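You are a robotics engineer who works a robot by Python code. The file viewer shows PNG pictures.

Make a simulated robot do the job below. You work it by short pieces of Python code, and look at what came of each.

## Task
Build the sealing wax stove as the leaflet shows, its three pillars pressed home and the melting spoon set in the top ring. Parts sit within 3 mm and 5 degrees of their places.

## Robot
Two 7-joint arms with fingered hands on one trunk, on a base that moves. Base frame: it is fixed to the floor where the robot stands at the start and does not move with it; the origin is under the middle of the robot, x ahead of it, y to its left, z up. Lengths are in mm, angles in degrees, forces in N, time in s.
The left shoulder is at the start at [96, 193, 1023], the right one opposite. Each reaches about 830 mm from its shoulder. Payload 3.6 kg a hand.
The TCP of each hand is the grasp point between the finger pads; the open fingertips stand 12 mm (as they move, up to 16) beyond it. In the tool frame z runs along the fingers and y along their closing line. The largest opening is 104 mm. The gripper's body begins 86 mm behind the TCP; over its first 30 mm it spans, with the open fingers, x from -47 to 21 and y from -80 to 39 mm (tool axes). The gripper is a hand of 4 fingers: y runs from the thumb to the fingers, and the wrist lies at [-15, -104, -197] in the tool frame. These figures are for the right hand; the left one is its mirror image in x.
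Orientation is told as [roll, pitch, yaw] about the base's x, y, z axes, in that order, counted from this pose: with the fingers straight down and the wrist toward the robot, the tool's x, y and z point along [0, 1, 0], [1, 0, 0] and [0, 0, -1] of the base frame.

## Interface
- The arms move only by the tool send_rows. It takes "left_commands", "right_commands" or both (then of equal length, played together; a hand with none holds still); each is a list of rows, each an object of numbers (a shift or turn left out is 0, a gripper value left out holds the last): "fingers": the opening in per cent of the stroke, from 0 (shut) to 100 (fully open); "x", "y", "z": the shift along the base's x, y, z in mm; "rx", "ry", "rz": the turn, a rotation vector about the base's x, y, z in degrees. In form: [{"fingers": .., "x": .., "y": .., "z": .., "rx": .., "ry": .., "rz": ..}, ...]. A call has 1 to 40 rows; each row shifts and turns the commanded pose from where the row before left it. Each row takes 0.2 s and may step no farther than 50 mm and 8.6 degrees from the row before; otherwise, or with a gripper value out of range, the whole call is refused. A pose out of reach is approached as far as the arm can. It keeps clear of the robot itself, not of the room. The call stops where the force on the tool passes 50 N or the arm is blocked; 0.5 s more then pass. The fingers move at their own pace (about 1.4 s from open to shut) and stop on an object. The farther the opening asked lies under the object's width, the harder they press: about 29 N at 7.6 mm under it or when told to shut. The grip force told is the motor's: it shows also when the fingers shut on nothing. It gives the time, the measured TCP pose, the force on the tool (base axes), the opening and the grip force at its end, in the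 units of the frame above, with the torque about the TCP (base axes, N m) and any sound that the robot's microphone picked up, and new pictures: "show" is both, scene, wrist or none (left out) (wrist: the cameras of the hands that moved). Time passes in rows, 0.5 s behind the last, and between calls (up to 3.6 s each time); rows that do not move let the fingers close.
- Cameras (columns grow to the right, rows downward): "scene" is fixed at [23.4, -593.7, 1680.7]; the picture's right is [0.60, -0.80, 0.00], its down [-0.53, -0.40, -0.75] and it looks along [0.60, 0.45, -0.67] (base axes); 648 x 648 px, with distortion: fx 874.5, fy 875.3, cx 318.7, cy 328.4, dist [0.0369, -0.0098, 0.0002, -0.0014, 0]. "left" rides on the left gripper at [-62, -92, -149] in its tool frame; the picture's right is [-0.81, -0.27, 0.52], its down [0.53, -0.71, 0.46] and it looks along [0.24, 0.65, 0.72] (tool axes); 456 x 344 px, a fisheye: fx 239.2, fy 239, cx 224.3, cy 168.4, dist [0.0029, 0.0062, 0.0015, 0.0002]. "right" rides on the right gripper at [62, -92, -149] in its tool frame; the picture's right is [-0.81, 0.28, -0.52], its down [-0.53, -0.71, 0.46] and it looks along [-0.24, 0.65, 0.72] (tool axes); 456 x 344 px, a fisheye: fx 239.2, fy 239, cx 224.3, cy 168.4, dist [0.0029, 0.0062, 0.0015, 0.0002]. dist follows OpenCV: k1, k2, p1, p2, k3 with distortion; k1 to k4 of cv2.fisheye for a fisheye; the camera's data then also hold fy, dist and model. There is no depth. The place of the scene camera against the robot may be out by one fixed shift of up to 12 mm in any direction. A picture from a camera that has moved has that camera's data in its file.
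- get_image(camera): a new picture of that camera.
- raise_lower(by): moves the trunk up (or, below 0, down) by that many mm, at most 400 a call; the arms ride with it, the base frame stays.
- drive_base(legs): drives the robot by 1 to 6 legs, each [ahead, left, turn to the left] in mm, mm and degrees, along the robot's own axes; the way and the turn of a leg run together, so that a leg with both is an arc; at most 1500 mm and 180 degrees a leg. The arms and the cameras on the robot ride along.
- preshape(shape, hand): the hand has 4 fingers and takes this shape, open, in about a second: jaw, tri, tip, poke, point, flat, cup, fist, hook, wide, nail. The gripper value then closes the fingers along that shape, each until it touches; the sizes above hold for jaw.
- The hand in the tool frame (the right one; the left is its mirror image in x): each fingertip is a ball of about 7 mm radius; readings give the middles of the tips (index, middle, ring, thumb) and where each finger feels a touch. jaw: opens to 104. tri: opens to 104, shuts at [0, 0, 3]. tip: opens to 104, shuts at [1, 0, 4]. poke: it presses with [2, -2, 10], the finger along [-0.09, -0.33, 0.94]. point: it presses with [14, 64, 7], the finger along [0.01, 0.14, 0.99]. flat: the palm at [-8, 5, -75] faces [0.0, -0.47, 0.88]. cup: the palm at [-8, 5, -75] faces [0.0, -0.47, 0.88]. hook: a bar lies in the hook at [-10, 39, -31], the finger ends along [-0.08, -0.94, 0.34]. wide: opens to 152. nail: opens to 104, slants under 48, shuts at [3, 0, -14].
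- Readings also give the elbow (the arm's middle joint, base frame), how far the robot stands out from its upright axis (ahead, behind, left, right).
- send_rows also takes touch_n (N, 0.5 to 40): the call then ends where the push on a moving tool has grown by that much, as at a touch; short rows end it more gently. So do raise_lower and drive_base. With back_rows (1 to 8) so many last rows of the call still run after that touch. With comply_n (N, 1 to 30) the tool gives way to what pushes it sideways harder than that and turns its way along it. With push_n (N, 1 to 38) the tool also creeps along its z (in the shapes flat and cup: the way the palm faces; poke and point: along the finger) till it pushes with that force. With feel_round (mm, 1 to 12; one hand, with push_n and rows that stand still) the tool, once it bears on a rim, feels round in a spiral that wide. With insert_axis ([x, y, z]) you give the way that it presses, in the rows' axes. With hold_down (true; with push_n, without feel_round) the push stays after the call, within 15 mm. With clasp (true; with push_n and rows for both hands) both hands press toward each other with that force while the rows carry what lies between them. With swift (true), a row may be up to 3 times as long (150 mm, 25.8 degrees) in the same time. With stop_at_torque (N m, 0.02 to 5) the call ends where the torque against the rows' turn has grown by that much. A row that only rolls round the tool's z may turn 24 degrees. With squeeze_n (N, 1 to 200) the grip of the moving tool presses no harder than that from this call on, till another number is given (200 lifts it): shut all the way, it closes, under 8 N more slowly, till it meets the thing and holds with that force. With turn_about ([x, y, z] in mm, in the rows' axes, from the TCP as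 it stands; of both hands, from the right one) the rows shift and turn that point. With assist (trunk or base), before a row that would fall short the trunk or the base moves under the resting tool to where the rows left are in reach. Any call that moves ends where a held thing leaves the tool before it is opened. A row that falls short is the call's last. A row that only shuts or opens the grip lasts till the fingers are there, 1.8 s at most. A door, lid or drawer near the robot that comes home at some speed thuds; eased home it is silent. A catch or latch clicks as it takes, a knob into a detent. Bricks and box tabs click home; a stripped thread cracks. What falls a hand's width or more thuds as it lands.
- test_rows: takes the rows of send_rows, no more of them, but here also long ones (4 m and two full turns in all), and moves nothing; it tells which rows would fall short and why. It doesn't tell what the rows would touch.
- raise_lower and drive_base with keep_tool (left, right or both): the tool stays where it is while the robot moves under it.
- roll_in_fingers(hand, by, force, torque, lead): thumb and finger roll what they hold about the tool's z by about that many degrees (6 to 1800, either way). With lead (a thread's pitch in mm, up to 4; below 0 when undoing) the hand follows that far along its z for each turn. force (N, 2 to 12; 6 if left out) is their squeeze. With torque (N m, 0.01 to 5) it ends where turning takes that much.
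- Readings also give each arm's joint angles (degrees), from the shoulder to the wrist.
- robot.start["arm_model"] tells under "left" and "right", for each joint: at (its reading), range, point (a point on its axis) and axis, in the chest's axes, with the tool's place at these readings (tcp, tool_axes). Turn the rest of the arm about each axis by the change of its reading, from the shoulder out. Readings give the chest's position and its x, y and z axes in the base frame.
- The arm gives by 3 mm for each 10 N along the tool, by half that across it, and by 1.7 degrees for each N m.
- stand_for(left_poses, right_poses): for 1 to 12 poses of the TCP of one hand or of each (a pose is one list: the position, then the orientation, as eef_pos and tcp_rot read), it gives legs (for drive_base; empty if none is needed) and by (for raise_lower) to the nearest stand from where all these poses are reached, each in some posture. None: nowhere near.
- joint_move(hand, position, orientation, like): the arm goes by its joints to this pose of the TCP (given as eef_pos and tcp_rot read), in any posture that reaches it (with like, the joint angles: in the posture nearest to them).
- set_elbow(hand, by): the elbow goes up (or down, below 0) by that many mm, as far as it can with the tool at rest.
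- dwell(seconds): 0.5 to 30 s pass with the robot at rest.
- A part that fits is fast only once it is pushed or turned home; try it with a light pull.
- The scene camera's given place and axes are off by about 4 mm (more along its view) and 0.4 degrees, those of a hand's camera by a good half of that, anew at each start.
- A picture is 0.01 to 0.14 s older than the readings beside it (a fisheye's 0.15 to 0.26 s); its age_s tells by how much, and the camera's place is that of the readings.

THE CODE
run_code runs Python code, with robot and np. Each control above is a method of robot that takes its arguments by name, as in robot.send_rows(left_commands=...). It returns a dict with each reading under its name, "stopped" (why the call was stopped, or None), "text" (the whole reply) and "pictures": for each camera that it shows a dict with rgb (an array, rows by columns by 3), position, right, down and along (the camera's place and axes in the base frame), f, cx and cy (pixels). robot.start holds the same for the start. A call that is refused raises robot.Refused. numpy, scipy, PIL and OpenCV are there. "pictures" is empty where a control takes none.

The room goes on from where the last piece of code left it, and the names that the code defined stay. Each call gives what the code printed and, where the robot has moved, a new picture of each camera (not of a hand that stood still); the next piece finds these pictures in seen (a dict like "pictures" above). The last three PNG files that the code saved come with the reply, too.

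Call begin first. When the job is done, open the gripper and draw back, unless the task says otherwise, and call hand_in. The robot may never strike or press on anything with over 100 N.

Request:
begin()

```text
The code runs in /workdir/runs/start0.
time: 0.0
left_eef_pos: [457.5, 144.9, 949.4]
left_tcp_rot: [0.0, 0.1, -0.1]
left_ft_force: [-0.2, 0.1, -0.1]
left_ft_torque: [-0.01, 0.0, 0.01]
left_grip_width: 103.6
left_gripper_force: 0.1
left_shape: jaw
left_fingertips: [[-6.5, 58.2, 3.1], [10.7, 58.6, 4.7], [27.8, 61.0, -0.3], [-0.3, -59.3, 2.8]]
left_joint angles: [113.0, 45.5, -44.7, 134.5, 67.7, -115.2, 70.2]
left_elbow: [330.9, 404.0, 988.9]
right_eef_pos: [423.9, -229.5, 907.3]
right_tcp_rot: [0.0, 0.0, 0.0]
right_ft_force: [0.3, -0.2, -0.4]
right_ft_torque: [0.04, 0.0, -0.03]
right_grip_width: 103.7
right_gripper_force: 0.0
right_shape: jaw
right_fingertips: [[6.4, 57.4, 3.1], [-11.4, 59.1, 3.8], [-27.8, 59.3, -0.2], [-0.3, -60.1, 2.1]]
right_joint angles: [89.5, 67.3, -26.0, 143.7, -110.2, 102.3, -120.4]
right_elbow: [215.0, -473.9, 962.3]
trunk travel left (down, up): [-250.0, 286.0]
robot x, y, heading: [-1.1, 0.1, -0.2]
stands out: [533.0, 292.0, 476.0, 549.0]
chest position: [80.0, 0.6, 1034.4]
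chest axes: [[0.8012, 0.0, -0.5984], [0.0, 1.0, 0.0], [0.5984, 0.0, 0.8012]]
at 0 s; pictures: scene, right, left
```

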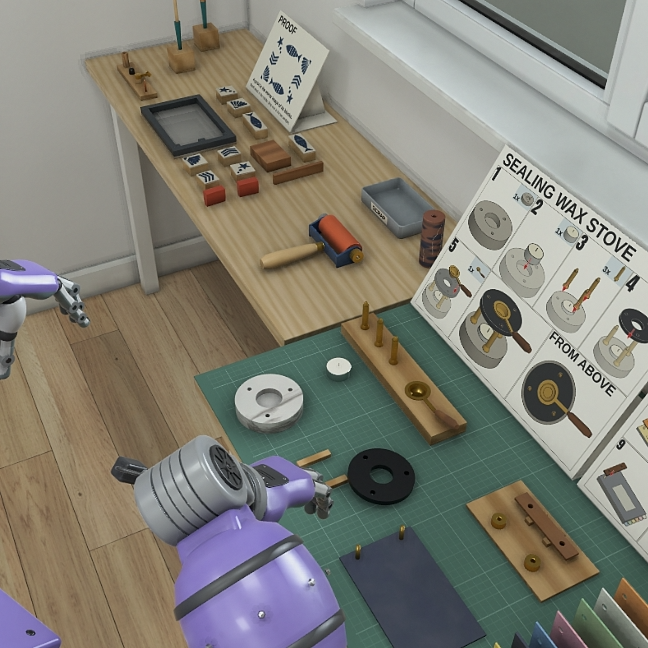

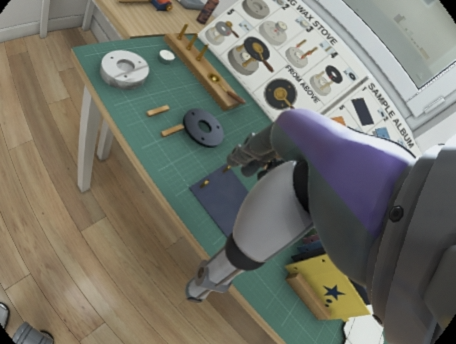

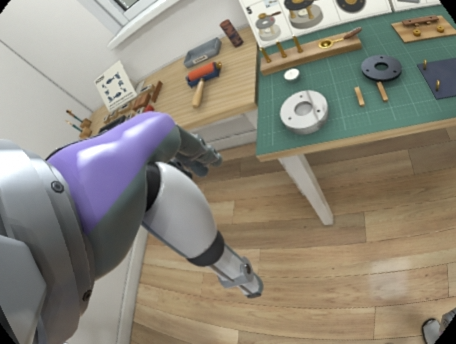

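```python
from PIL import Image
import cv2, json
S=robot.start
print(S.keys())
for k,v in S['pictures'].items():
    print(k,{a:(b if a!='rgb' else b.shape) for a,b in v.items()})
def crop(p,box,s,name):
    im=Image.fromarray(p['rgb']).crop(box)
    im=im.resize((int(im.width*s),int(im.height*s)),Image.LANCZOS)
    im.save(name)
crop(S['pictures']['scene'],(400,130,648,490),4,'a.png')
crop(S['pictures']['scene'],(200,280,500,540),4,'b.png')
print(S['arm_model'])
```

```text
dict_keys(['stopped', 'text', 'time', 'left_eef_pos', 'left_tcp_rot', 'left_ft_force', 'left_ft_torque', 'left_grip_width', 'left_gripper_force', 'left_shape', 'left_fingertips', 'left_joint angles', 'left_elbow', 'right_eef_pos', 'right_tcp_rot', 'right_ft_force', 'right_ft_torque', 'right_grip_width', 'right_gripper_force', 'right_shape', 'right_fingertips', 'right_joint angles', 'right_elbow', 'trunk travel left (down, up)', 'robot x, y, heading', 'stands out', 'chest position', 'chest axes', 'pictures', 'arm_model'])
scene {'position': array([  23.4, -593.7, 1680.7]), 'right': array([ 0.5995, -0.8004,  0.    ]), 'down': array([-0.5338, -0.3998, -0.7452]), 'along': array([ 0.5964,  0.4467, -0.6669]), 'f': 874.5, 'cx': 318.7, 'cy': 328.4, 'fy': 875.3, 'dist': array([ 0.0369, -0.0098,  0.0002, -0.0014,  0.    ]), 'model': 'radial', 'age_s': 0.092, 'rgb': (648, 648, 3)}
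right {'position': array([ 329.7, -167.9, 1057.1]), 'right': array([ 0.2754, -0.8095,  0.5186]), 'down': array([-0.713 , -0.5338, -0.4546]), 'along': array([ 0.6448, -0.2446, -0.7242]), 'f': 239.2, 'cx': 224.3, 'cy': 168.4, 'fy': 239.0, 'dist': array([0.0029, 0.0062, 0.0015, 0.0002]), 'model': 'fisheye', 'age_s': 0.208, 'rgb': (344, 456, 3)}
left {'position': array([ 365.1,   83.2, 1097.6]), 'right': array([-0.2746, -0.8121, -0.515 ]), 'down': array([-0.7152,  0.5304, -0.4551]), 'along': array([ 0.6427,  0.2433, -0.7265]), 'f': 239.2, 'cx': 224.3, 'cy': 168.4, 'fy': 239.0, 'dist': array([0.0029, 0.0062, 0.0015, 0.0002]), 'model': 'fisheye', 'age_s': 0.185, 'rgb': (344, 456, 3)}
{'left': {'at': [112.97, 45.46, -44.65, 134.51, 67.71, -115.17, 70.18], 'range': [[-66.0, 170.0], [-23.0, 147.0], [-147.0, 147.0], [2.0, 144.0], [-164.0, 164.0], [-115.0, 115.0], [-172.0, 172.0]], 'point': [[20.0, 124.6, 0.0], [20.0, 192.6, 0.0], [80.5, 259.3, 25.6], [226.9, 400.6, 110.2], [214.4, 326.9, 171.5], [151.3, 160.2, 252.7], [204.1, 160.2, 237.2]], 'axis': [[0.0, -1.0, 0.0], [-0.3902, 0.0, 0.9207], [-0.6458, -0.7127, -0.2737], [0.7411, -0.499, -0.4492], [0.3219, 0.8512, -0.4146], [-0.2641, -0.3398, -0.9027], [-0.9598, 0.0001, 0.2807]], 'slides': [False, False, False, False, False, False, False], 'tcp': [352.9, 145.2, 156.9], 'tool_axes': [[-0.0001, 1.0, -0.0007], [0.8018, 0.0005, 0.5976], [0.5976, -0.0005, -0.8018]]}, 'right': {'at': [89.46, 67.28, -25.98, 143.65, -110.23, 102.29, -120.37], 'range': [[-66.0, 170.0], [-23.0, 147.0], [-147.0, 147.0], [2.0, 144.0], [-164.0, 164.0], [-115.0, 115.0], [-172.0, 172.0]], 'point': [[20.0, -124.6, 0.0], [20.0, -192.6, 0.0], [56.2, -278.9, -0.3], [152.5, -475.5, 25.0], [162.8, -409.7, 95.1], [149.7, -244.6, 199.6], [202.5, -244.6, 184.2]], 'axis':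 [[0.0, -1.0, 0.0], [-0.0094, 0.0, -1.0], [0.3862, -0.9224, -0.0036], [-0.8251, -0.3472, 0.4458], [-0.0666, 0.8432, 0.5335], [-0.2412, 0.5052, -0.8286], [0.9602, 0.0002, -0.2794]], 'slides': [False, False, False, False, False, False, False], 'tcp': [351.5, -229.6, 104.1], 'tool_axes': [[-0.0004, 1.0, -0.0004], [0.801, 0.0005, 0.5987], [0.5987, -0.0001, -0.801]]}}
at 0 s; pictures: a.png, b.png
```

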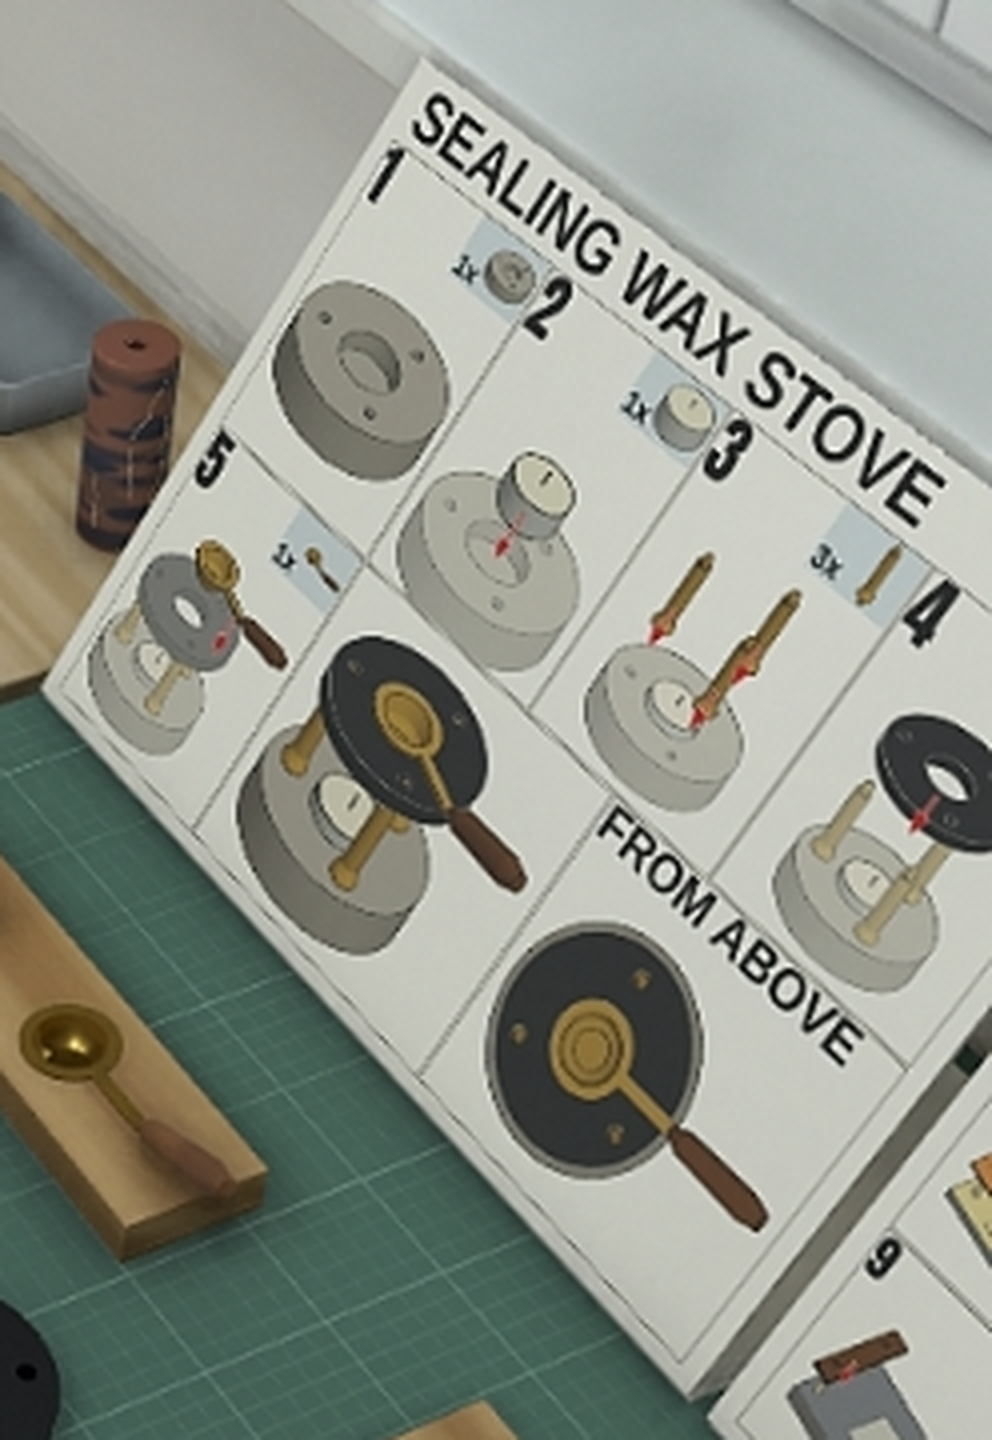

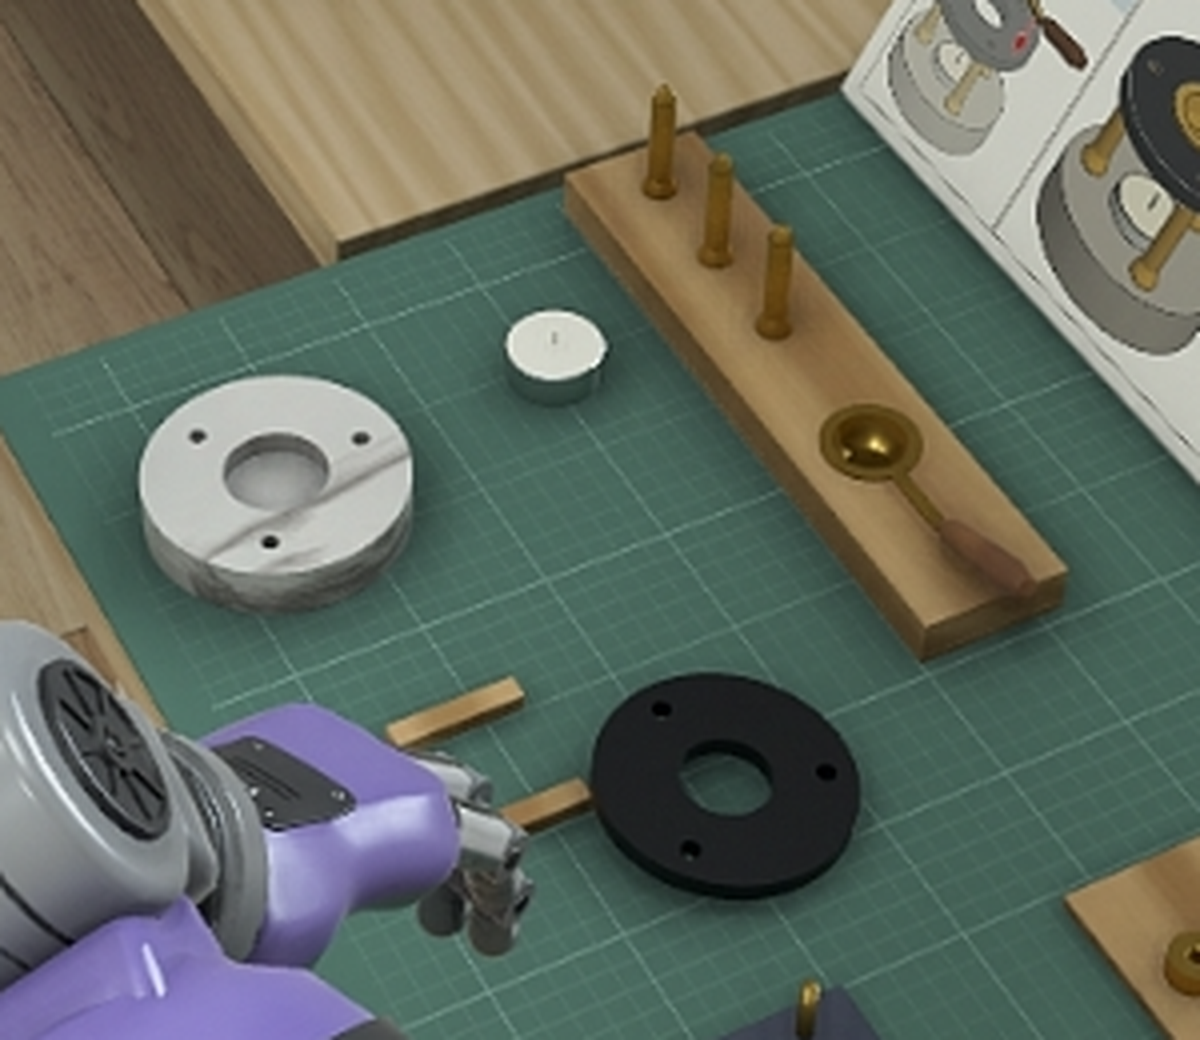

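```python
from scipy.spatial.transform import Rotation as Rot
from scipy.optimize import least_squares
np.set_printoptions(precision=2,suppress=True,linewidth=150)
def Kof(p): return np.array([[p['f'],0,p['cx']],[0,p['fy'],p['cy']],[0,0,1.]])
def Rof(p):
    R=np.array([p['right'],p['down'],p['along']],float)
    u,s,vt=np.linalg.svd(R); return u@vt
def ray(p,uv):
    uv=np.array(uv,float).reshape(-1,1,2)
    if p['model']=='fisheye':
        x=(uv[:,0,0]-p['cx'])/p['f']; y=(uv[:,0,1]-p['cy'])/p['fy']
        td=np.hypot(x,y); t=td.copy(); k=p['dist']
        for _ in range(20):
            t=td/(1+k[0]*t**2+k[1]*t**4+k[2]*t**6+k[3]*t**8)
        d=np.stack([np.sin(t)*x/np.maximum(td,1e-9),np.sin(t)*y/np.maximum(td,1e-9),np.cos(t)],1)
    else:
        n=cv2.undistortPoints(uv,Kof(p),np.array(p['dist'],float))[:,0]
        d=np.c_[n,np.ones(len(n))]
    d=d@Rof(p); d/=np.linalg.norm(d,axis=1)[:,None]
    return d[0] if len(d)==1 else d
def proj(p,P):
    P=np.array(P,float); one=P.ndim==1; P=P.reshape(-1,3)
    c=(P-p['position'])@Rof(p).T
    if p['model']=='fisheye':
        r=np.hypot(c[:,0],c[:,1]); t=np.arctan2(r,c[:,2]); k=p['dist']
        td=t*(1+k[0]*t**2+k[1]*t**4+k[2]*t**6+k[3]*t**8)
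        uv=np.stack([p['cx']+p['f']*td*c[:,0]/np.maximum(r,1e-9),p['cy']+p['fy']*td*c[:,1]/np.maximum(r,1e-9)],1)
    else:
        uv=cv2.projectPoints(c.reshape(-1,1,3),np.zeros(3),np.zeros(3),Kof(p),np.array(p['dist'],float))[0][:,0]
    return uv[0] if one else uv
def onz(p,uv,z):
    d=ray(p,uv); o=p['position']
    if d.ndim==1: return o+d*(z-o[2])/d[2]
    return o+d*((z-o[2])/d[:,2])[:,None]
def tri(obs):
    A=np.zeros((3,3));b=np.zeros(3)
    for p,uv in obs:
        d=ray(p,uv);M=np.eye(3)-np.outer(d,d);A+=M;b+=M@p['position']
    X=np.linalg.solve(A,b)
    return X,[np.round(proj(p,X)-np.array(uv),1) for p,uv in obs]
from PIL import ImageDraw
def zoom(p,box,s,name,pts=None,grid=True,gain=1.0,gamma=1.0):
    a=p['rgb']
    if gain!=1.0 or gamma!=1.0: a=np.clip(255*(a/255.*gain)**gamma,0,255).astype(np.uint8)
    im=Image.fromarray(a).crop(box)
    im=im.resize((int(im.width*s),int(im.height*s)),Image.BICUBIC)
    d=ImageDraw.Draw(im)
    if grid:
        st=10 if s>=5 else 20
        for u in range((box[0]//st+1)*st,box[2],st):
            x=(u+0.5-box[0])*s; d.line([x,0,x,8],fill=(255,0,0)); d.text((x-8,9),str(u),fill=(255,0,0))
        for v in range((box[1]//st+1)*st,box[3],st):
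            y=(v+0.5-box[1])*s; d.line([0,y,8,y],fill=(255,0,0)); d.text((10,y-5),str(v),fill=(255,0,0))
    if pts is not None:
        for u,v in np.array(pts).reshape(-1,2):
            x=(u+0.5-box[0])*s;y=(v+0.5-box[1])*s
            d.ellipse([x-1.5,y-1.5,x+1.5,y+1.5],fill=(255,0,255))
    if name: im.save(name)
    return im
def unz(box,s,xy): return np.array(xy,float)/s+np.array(box[:2])-0.5
P0=S['pictures']
zoom(P0['right'],(70,0,330,200),5,'a.png')
zoom(P0['left'],(240,0,456,170),6,'b.png')
```

```text
at 0 s; pictures: a.png, b.png
```

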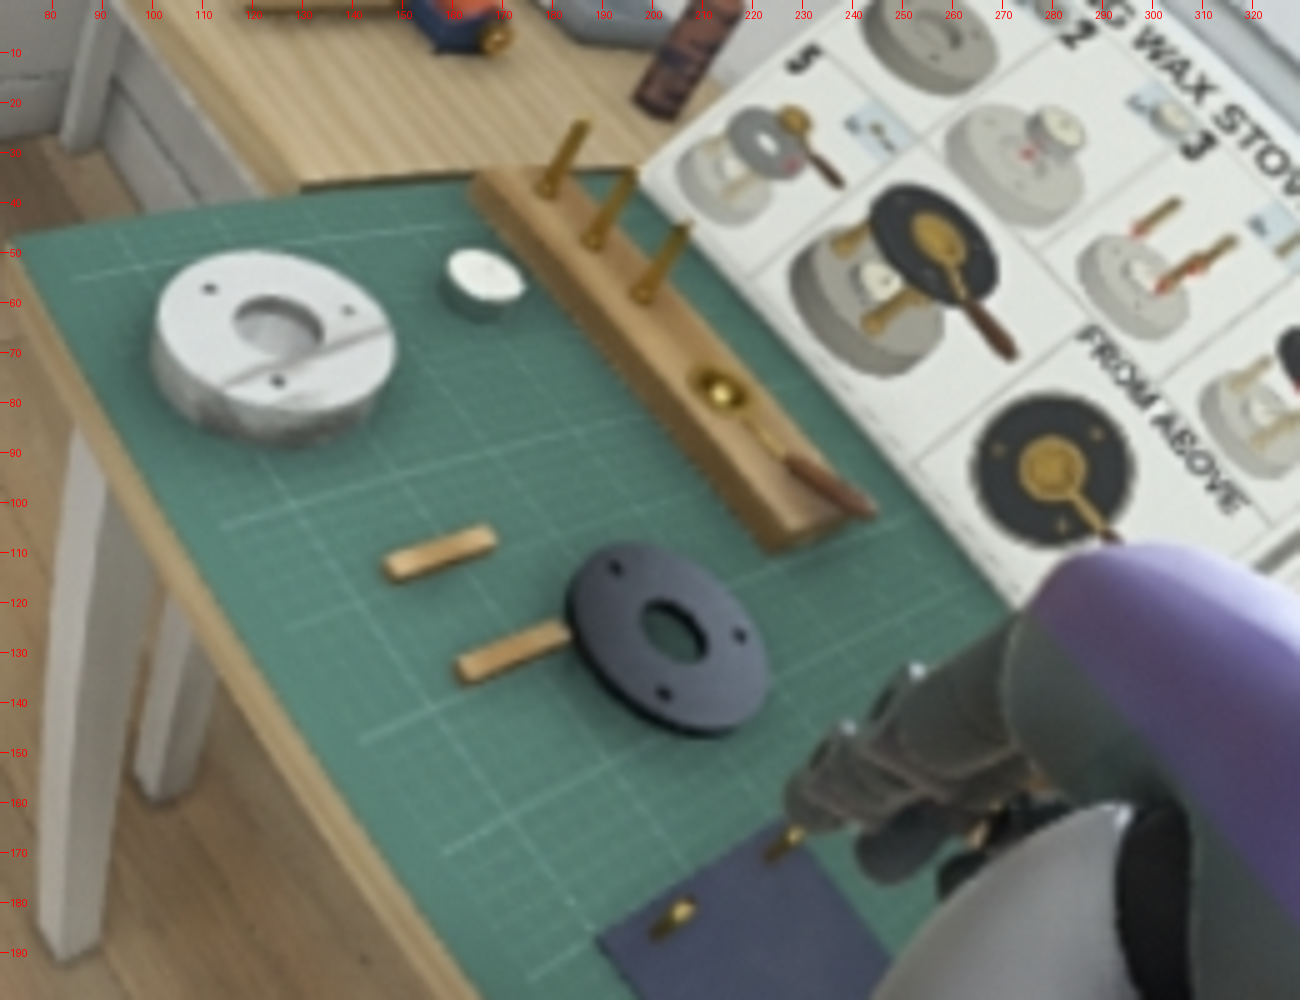

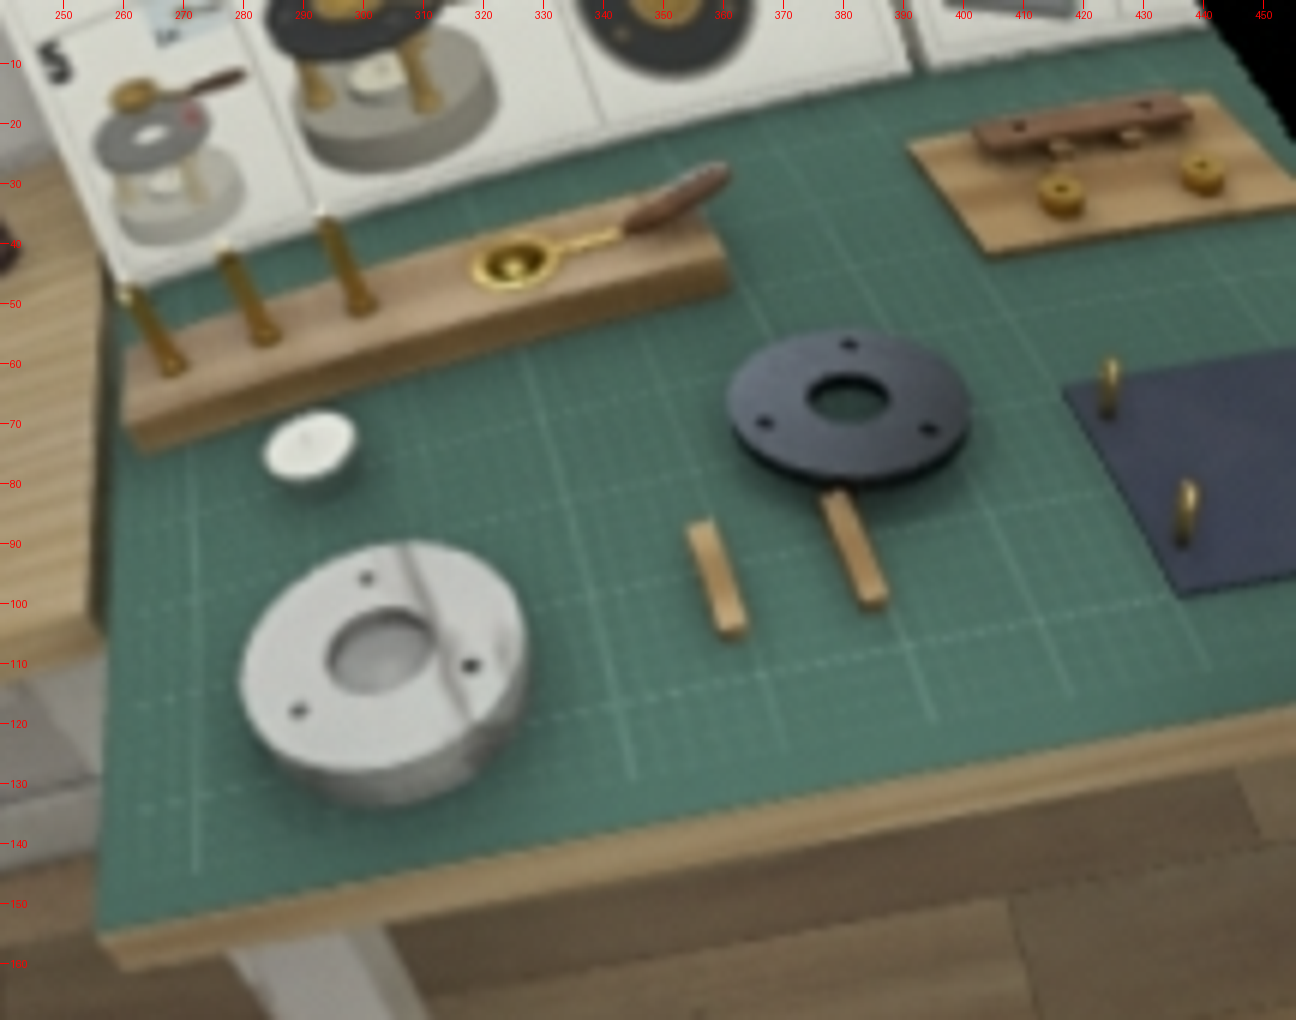

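```python
sc=lambda xy:(P0['scene'],unz((200,280),4,xy))
rr=lambda xy:(P0['right'],unz((70,0),5,xy))
ll=lambda xy:(P0['left'],unz((240,0),6,xy))
F={'bh1':[(197,436),(209,288),(299,711)],
'bh2':[(361,438),(348,310),(366,578)],
'bh3':[(270,542),(278,381),(471,665)],
'tea':[(555,345),(485,274),(310,445)],
'rh1':[(661,709),(616,567),(765,423)],
'rh2':[(826,772),(740,635),(850,345)],
'rh3':[(690,849),(664,693),(929,429)],
'p1top':[(664,88),(581,121),(124,288)],
'p2top':[(722,157),(631,167),(225,247)],
'p3top':[(782,227),(686,222),(322,210)],
'p1b':[(660,187),(548,187),(172,365)],
'p2b':[(715,256),(595,238),(265,335)],
'p3b':[(773,327),(644,292),(361,305)],
'bowl':[(871,441),(719,386),(515,261)],
'hend':[(1030,585),(873,511),(728,172)],
'hstart':[(945,525),(785,458),(625,228)],
'stick1':[(515,685),(490,533),(700,524)],
'stick2':[(585,788),(565,628),(835,495)],
'rackc':[(922,628),(785,530),(727,258)],
}
for k,(a,b,c) in F.items():
    X,e=tri([sc(a),rr(b),ll(c)]); X2,e2=tri([rr(b),ll(c)])
    print(k,X,np.array(e).ravel(),X2)
```

```text
bh1 [692.03  36.19 744.82] [ 0.6 -0.6  0.1 -0.5  0.7  0.8] [694.34  36.4  743.37]
bh2 [728.05 -12.81 744.47] [ 0.4 -0.7  0.1 -0.4  0.6  0.8] [730.15 -12.72 743.39]
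bh3 [668.22 -18.6  743.93] [ 0.7 -0.9  0.  -0.5  0.8  1. ] [670.62 -18.6  742.55]
tea [816.59 -37.65 737.97] [ 0.2 -0.5  0.1 -0.2  0.4  0.5] [818.17 -37.56 737.35]
rh1 [ 696.38 -171.2   733.87] [ 0.7 -1.1 -0.1 -0.3  0.8  0.8] [ 699.29 -171.97  732.28]
rh2 [ 710.9  -230.44  728.82] [ 0.7 -1.  -0.1 -0.4  0.7  0.7] [ 714.41 -231.9   726.61]
rh3 [ 652.69 -213.33  733.51] [ 0.8 -1.1 -0.  -0.5  0.8  1. ] [ 655.59 -214.52  731.65]
p1top [914.42 -19.06 789.3 ] [ 0.1  0.9  0.4 -0.6 -0.1  0.4] [913.36 -19.46 789.15]
p2top [890.92 -61.03 792.92] [-0.5  0.2  0.8 -0.2 -0.1  0.5] [886.61 -60.65 794.86]
p3top [ 872.06 -101.56  793.46] [-0.1 -0.3  0.6 -0.4  0.4  0.8] [ 871.9  -101.39  793.76]
p1b [910.56 -21.45 744.75] [ 0.  -0.9 -0.1  0.1  0.4  0.2] [912.54 -21.1  744.35]
p2b [891.22 -61.59 744.18] [ 0.2 -1.2 -0.3  0.1  0.6  0.2] [895.23 -61.47 742.82]
p3b [ 871.74 -101.69  744.08] [ 0.3 -1.5 -0.3  0.2  0.6  0.2] [ 875.73 -101.73  742.86]
bowl [ 842.48 -163.59  742.38] [-0.3 -1.   0.6  0.1  0.3  0.7] [ 840.69 -162.57  744.3 ]
hend [ 801.03 -254.35  759.62] [ 0.2 -0.7 -0.2  0.2  0.2  0. ] [ 802.31 -254.62  759.35]
hstart [ 821.01 -209.05  743.97] [ 0.  -0.8  0.4 -0.2  0.4  0.7] [ 821.48 -208.86  744.27]
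stick1 [ 677.55 -121.86  729.14] [ 0.7 -0.9  0.  -0.5  0.8  0.9] [ 680.13 -122.37  727.6 ]
stick2 [ 656.16 -167.81  728.54] [ 0.9 -1.3 -0.3 -0.2  0.8  0.8] [ 659.19 -168.69  726.75]
rackc [ 777.19 -226.35  739.63] [-0.  -0.8  0.4 -0.   0.3  0.6] [ 776.81 -225.78  740.56]
at 0 s; pictures: none, as the robot has not moved
```

```python
def ortho(p,z,x0,x1,y0,y1,s,name=None,gain=1.0,gamma=1.0,grid=50,pts=None):
    xs=np.arange(x1,x0,-1/s); ys=np.arange(y1,y0,-1/s)
    X,Y=np.meshgrid(xs,ys,indexing='ij')
    P=np.stack([X.ravel(),Y.ravel(),np.full(X.size,z)],1)
    uv=proj(p,P).astype(np.float32).reshape(len(xs),len(ys),2)
    a=p['rgb']
    if gain!=1.0 or gamma!=1.0: a=np.clip(255*(a/255.*gain)**gamma,0,255).astype(np.uint8)
    im=Image.fromarray(cv2.remap(a,uv[...,0],uv[...,1],cv2.INTER_CUBIC))
    d=ImageDraw.Draw(im)
    if grid:
        for x in np.arange(np.ceil(x0/grid)*grid,x1,grid):
            r=(x1-x)*s; d.line([0,r,10,r],fill=(255,0,0)); d.text((12,r-5),str(int(x)),fill=(255,0,0))
        for y in np.arange(np.ceil(y0/grid)*grid,y1,grid):
            c=(y1-y)*s; d.line([c,0,c,10],fill=(255,0,0)); d.text((c-8,12),str(int(y)),fill=(255,0,0))
    if pts is not None:
        for q in pts:
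            c=(y1-q[1])*s;r=(x1-q[0])*s; d.ellipse([c-1.5,r-1.5,c+1.5,r+1.5],fill=(255,0,255))
    if name: im.save(name)
    return im
ortho(P0['scene'],720,300,1300,-700,500,1,'a.png')
ortho(P0['right'],720,0,1200,-900,400,0.8,'b.png')
print(onz(P0['left'],(257,154),720),onz(P0['left'],(455,118),720),onz(P0['right'],(283,343),720))
print('leg foot',onz(P0['left'],(330,224),0),onz(P0['right'],(83,191),0),onz(P0['right'],(101,159),0))
print('base bits',onz(P0['left'],(428,322),100),onz(P0['right'],(40,335),100),onz(P0['right'],(8,308),100))
```

```text
[683.12 131.9  720.  ] [ 499.11 -229.86  720.  ] [ 356.28 -505.28  720.  ]
leg foot [696.16  69.58   0.  ] [691.08  59.79   0.  ] [880.14  82.77   0.  ]
base bits [107.38 -89.33 100.  ] [ 81.43 -87.96 100.  ] [101.85  55.83 100.  ]
at 0 s; pictures: a.png, b.png
```

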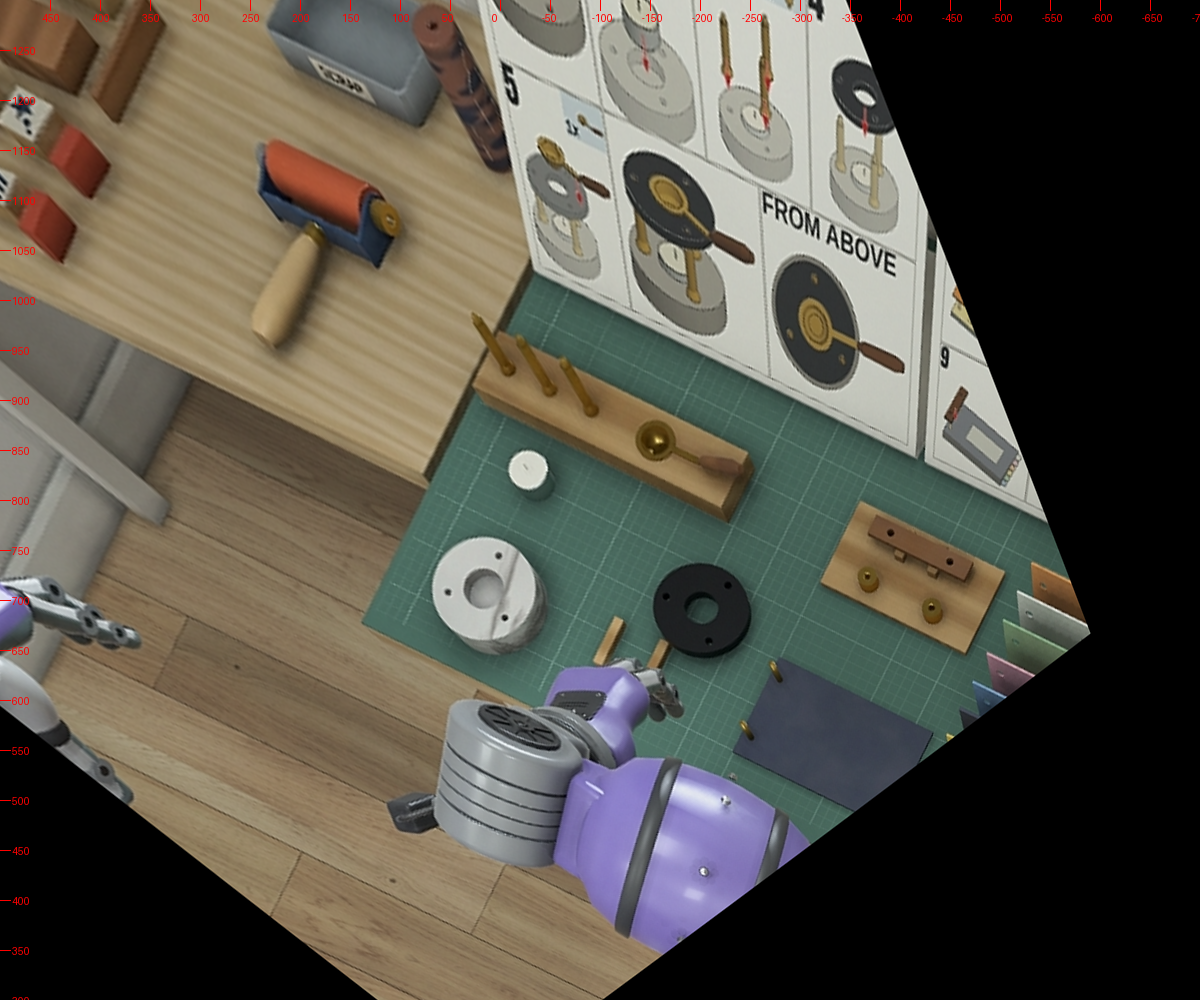

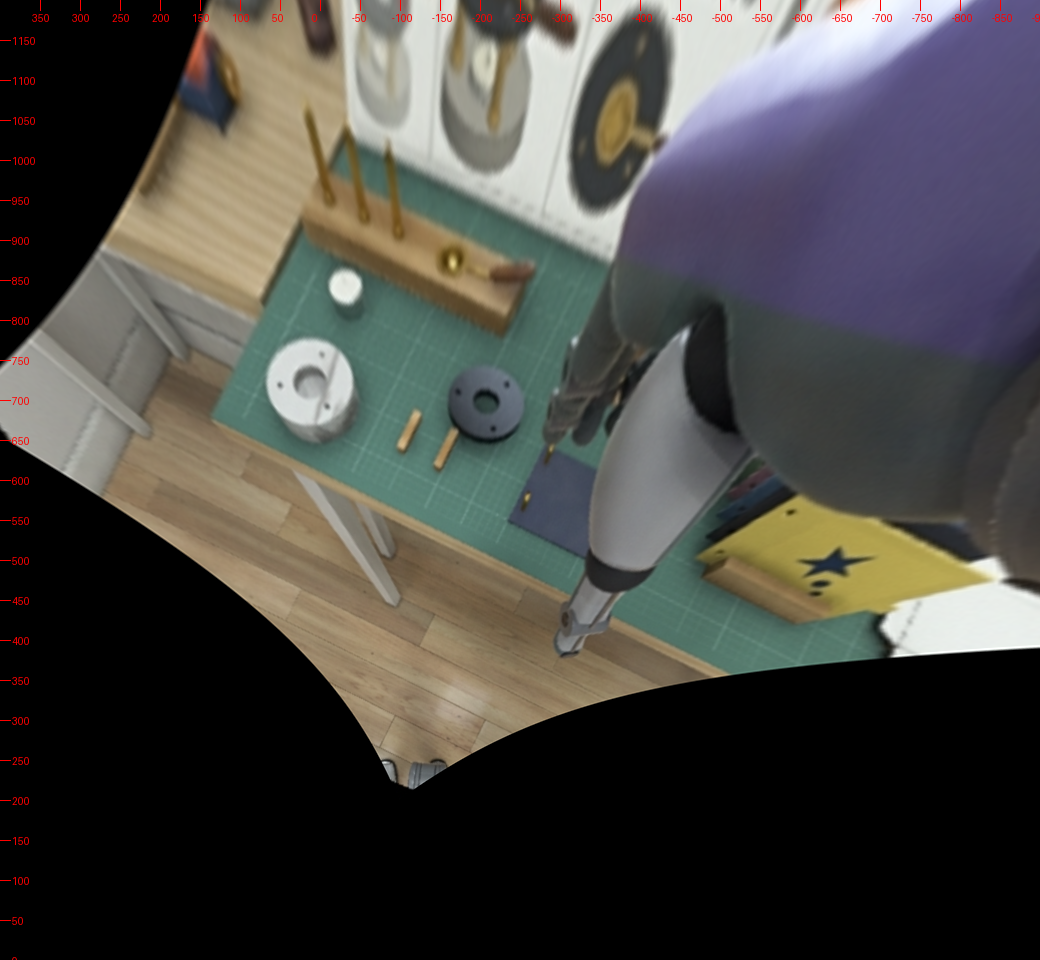

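```python
r=robot.drive_base(legs=[[250,205,0],[0,0,-27]])
print(r['text'])
print({k:v for k,v in r['pictures']['scene'].items() if k!='rgb'})
```

```text
time: 3.9
left_eef_pos: [717.7, 124.3, 949.6]
left_tcp_rot: [0.0, 0.1, -27.4]
left_ft_force: [0.2, 0.7, -1.0]
left_ft_torque: [-0.01, 0.01, 0.02]
left_grip_width: 103.6
left_gripper_force: 0.1
left_shape: jaw
left_fingertips: [[-6.5, 58.2, 3.1], [10.7, 58.6, 4.7], [27.8, 61.0, -0.3], [-0.3, -59.3, 2.8]]
left_joint angles: [113.0, 45.4, -44.7, 134.5, 67.7, -115.2, 70.2]
left_elbow: [721.0, 408.0, 987.2]
right_eef_pos: [515.5, -193.8, 907.7]
right_tcp_rot: [0.0, -0.1, -27.3]
right_ft_force: [-0.4, 0.7, 0.5]
right_ft_torque: [0.0, 0.01, 0.01]
right_grip_width: 103.7
right_gripper_force: 0.0
right_shape: jaw
right_fingertips: [[6.4, 57.4, 3.1], [-11.4, 59.1, 3.8], [-27.8, 59.3, -0.2], [-0.3, -60.1, 2.1]]
right_joint angles: [89.4, 67.3, -26.0, 143.7, -110.2, 102.2, -120.4]
right_elbow: [219.3, -319.0, 963.3]
trunk travel left (down, up): [-250.0, 286.0]
robot x, y, heading: [244.9, 206.8, -27.3]
stands out: [533.0, 292.0, 476.0, 549.0]
chest position: [316.5, 168.7, 1033.8]
chest axes: [[0.7115, -0.3685, -0.5984], [0.4598, 0.888, -0.0001], [0.5314, -0.2751, 0.8012]]
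{'position': array([  23.4, -593.7, 1680.7]), 'right': array([ 0.6, -0.8,  0. ]), 'down': array([-0.53, -0.4 , -0.75]), 'along': array([ 0.6 ,  0.45, -0.67]), 'f': 874.5, 'cx': 318.7, 'cy': 328.4, 'fy': 875.3, 'dist': array([ 0.04, -0.01,  0.  , -0.  ,  0.  ]), 'model': 'radial', 'age_s': 0.053}
at 4 s; pictures: scene, right, left
```

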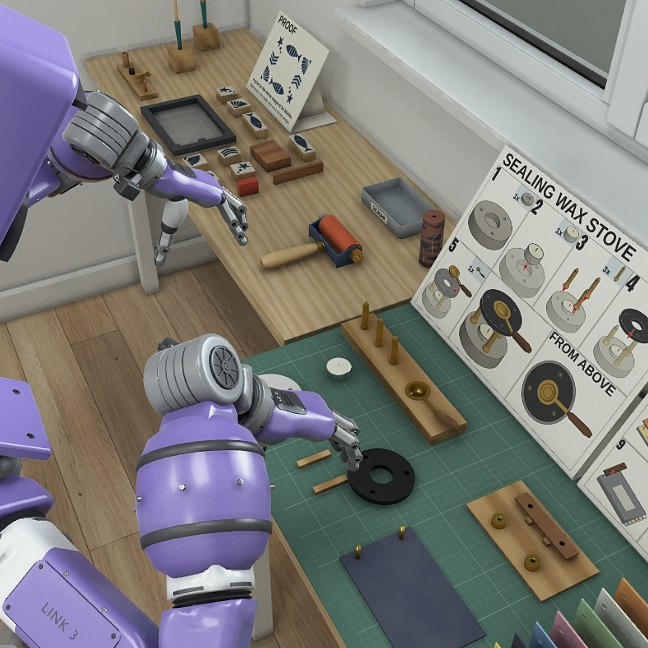

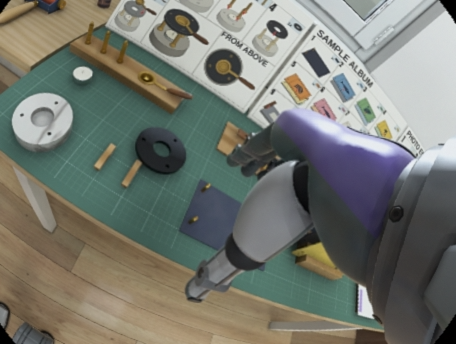

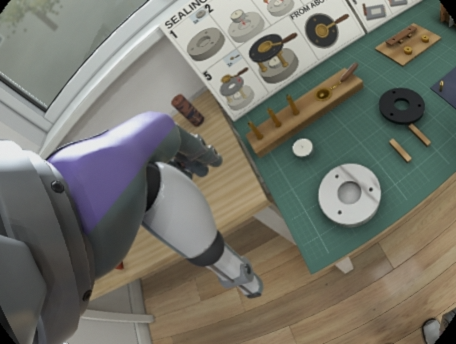

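```python
R0=np.array([[0,1,0],[1,0,0],[0,0,-1.]]).T
def Rrpy(rpy): return Rot.from_euler('xyz',rpy,degrees=True).as_matrix()@R0
def rpyR(R): return Rot.from_matrix(R@R0.T).as_euler('xyz',degrees=True)
last=dict(r)
LOG=[]
def upd(r):
    global last
    for k,v in r.items():
        if k not in('pictures',): last[k]=v
    return r
def pose(h): return np.array(last[h+'_eef_pos'],float),Rrpy(last[h+'_tcp_rot'])
def rows_to(h,pos=None,rot=None,fingers=None,step=25,astep=6,n=None):
    p,R=pose(h)
    d=np.zeros(3) if pos is None else np.array(pos,float)-p
    if rot is None: rv=np.zeros(3)
    else:
        Rt=Rrpy(rot) if np.array(rot).ndim==1 else rot
        rv=Rot.from_matrix(Rt@R.T).as_rotvec(degrees=True)
    if n is None: n=int(max(1,np.ceil(np.linalg.norm(d)/step),np.ceil(np.linalg.norm(rv)/astep)))
    row=dict(x=d[0]/n,y=d[1]/n,z=d[2]/n,rx=rv[0]/n,ry=rv[1]/n,rz=rv[2]/n)
    row={k:float(v) for k,v in row.items()}
    if fingers is not None: row['fingers']=float(fingers)
    return [dict(row) for _ in range(n)]
def brief(r,h):
    s=f"t={r.get('time')} {h}: pos {r[h+'_eef_pos']} rot {r[h+'_tcp_rot']} F {r[h+'_ft_force']} T {r[h+'_ft_torque']} w {r[h+'_grip_width']} gf {r[h+'_gripper_force']} stopped={r['stopped']}"
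    known=('time','left_','right_','trunk travel','robot x','stands out','chest')
    ex=[l for l in r['text'].split('\n') if l and not l.startswith(known)]
    ex+=[l for l in r['text'].split('\n') if l.startswith(h) and ('touch' in l or 'feel' in l or 'mean' in l)]
    print(s,' | '.join(ex))
def send(h,rows,quiet=False,**kw):
    r=upd(robot.send_rows(**{h+'_commands':rows},**kw))
    if not quiet: brief(r,h)
    return r
def move(h,pos=None,rot=None,fingers=None,step=25,astep=6,n=None,quiet=False,**kw):
    return send(h,rows_to(h,pos,rot,fingers,step,astep,n),quiet=quiet,**kw)
def rel(h,d,n=1,fingers=None,**kw):
    row=dict(x=float(d[0]/n),y=float(d[1]/n),z=float(d[2]/n))
    if fingers is not None: row['fingers']=float(fingers)
    return send(h,[dict(row) for _ in range(n)],**kw)
def test(h,pos=None,rot=None):
    r=robot.test_rows(**{h+'_commands':rows_to(h,pos,rot)}); print(r['text'])
def pic(c):
    r=robot.get_image(camera=c); p=r['pictures'][c]
    if c!='scene': p['tcp']=pose(c)
    return p
HD=-27.2
eu=np.array([np.cos(np.radians(HD)),np.sin(np.radians(HD)),0]); ev=np.array([-eu[1],eu[0],0]); ez=np.array([0,0,1.])
def UV(u,v,z): return eu*u+ev*v+ez*z
def toUV(P): P=np.array(P); return np.array([P@eu,P@ev,P[2]])
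V1=dict(seen)
print(toUV(pose('left')[0]),toUV(pose('right')[0]))
test('left',UV(660,370,860),[0,0,HD])
test('right',UV(700,80,850),[0,0,HD])
```

```text
[581.52 438.61 949.6 ] [547.08  63.27 907.7 ]
every row is in reach
left fingertips at the last pose, as now bent (base frame): [[804.0, -5.0, 857.0], [813.0, 10.0, 856.0], [822.0, 24.0, 860.0], [703.0, 54.0, 858.0]]
every row is in reach
right fingertips at the last pose, as now bent (base frame): [[713.0, -270.0, 847.0], [706.0, -286.0, 846.0], [699.0, -301.0, 850.0], [607.0, -222.0, 848.0]]
at 4 s; pictures: scene
```

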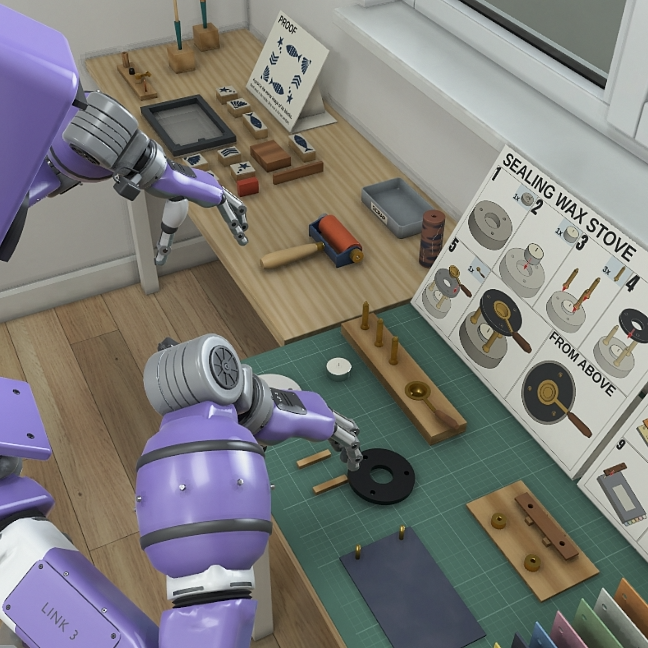

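```python
move('right',UV(700,60,830),[0,0,HD])
move('left',UV(660,380,850),[0,0,HD])
print(last['left_joint angles'],last['right_joint angles'],last['chest position'])
```

```text
t=5.8 right: pos [653.0, -267.1, 826.8] rot [0.0, 0.0, -27.3] F [0.3, -0.6, 0.3] T [-0.02, -0.01, -0.04] w 103.5 gf 0.0 stopped=None right joints allow a turn about the tool's z of: [310.0, -30.0]
t=7.4 left: pos [761.5, 37.2, 848.0] rot [0.0, 0.1, -27.5] F [0.4, -0.4, -0.7] T [0.02, -0.01, 0.03] w 103.6 gf 0.0 stopped=None left joints allow a turn about the tool's z of: [220.0, -130.0]
[112.0, 39.2, -67.8, 120.7, 50.0, -96.7, 71.2] [89.4, 51.3, -40.5, 112.6, -131.8, 88.2, -137.5] [315.5, 167.8, 1031.7]
at 7 s; pictures: scene, right, left
```

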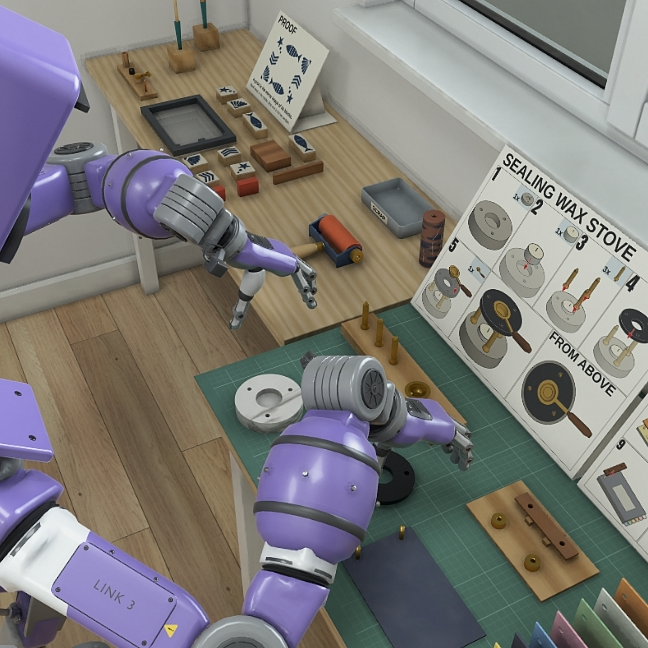

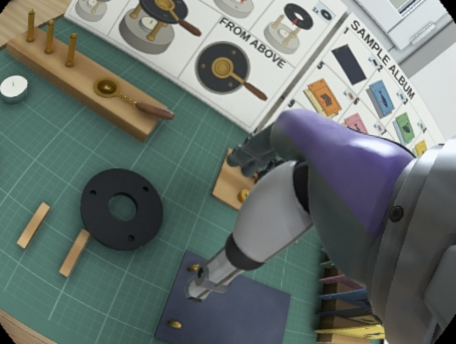

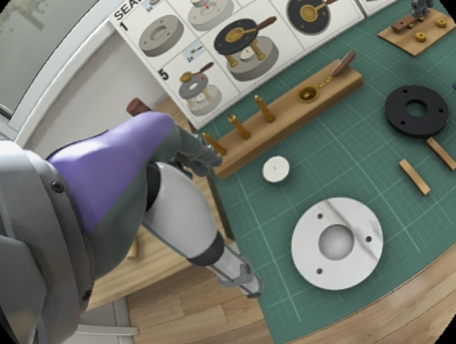

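```python
V2=dict(seen)
for h in('left','right'): V2[h]['tcp']=pose(h)
zoom(V2['right'],(0,0,230,290),5,'a.png',gamma=0.7)
zoom(V2['left'],(180,30,456,310),5,'b.png')
# leaflet rectification
c1=tri([(P0['scene'],unz((400,130),4,(44,692))),(P0['right'],unz((70,0),5,(640,175)))]);print(c1)
c2=onz(P0['scene'],unz((400,130),4,(690,1398)),c1[0][2]);print(c2,toUV(c1[0]),toUV(c2))
ta=tri([(P0['scene'],unz((400,130),4,(425,58))),(V1['left'],(160,27))]);print(ta,toUV(ta[0]))
def planeview(p,O,a,b,la,lb,s,name=None):
    A,B=np.meshgrid(np.arange(la[0],la[1],1/s),np.arange(lb[1],lb[0],-1/s))
    P=O+A.reshape(-1,1)*a+B.reshape(-1,1)*b
    uv=proj(p,P).astype(np.float32).reshape(A.shape+(2,))
    im=Image.fromarray(cv2.remap(p['rgb'],uv[...,0],uv[...,1],cv2.INTER_CUBIC))
    if name: im.save(name)
    return im
la=(c2-c1[0])/np.linalg.norm(c2-c1[0]); lb=ta[0]-c1[0]; lb-=la*(lb@la); print(np.linalg.norm(lb)); lb/=np.linalg.norm(lb)
planeview(P0['scene'],c1[0],la,lb,(-10,440),(-10,310),3,'c.png')
```

```text
(array([1018.62,  -41.94,  729.8 ]), [array([0.1, 0.2]), array([-0. , -0.1])])
[ 834.76 -417.85  729.8 ] [925.14 428.31 729.8 ] [933.44   9.93 729.8 ]
(array([1164.94, -103.84,  979.41]), [array([0.2, 3.1]), array([-1.8, -0.6])]) [1083.58  440.14  979.41]
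295.7561794364189
at 7 s; pictures: a.png, b.png, c.png
```

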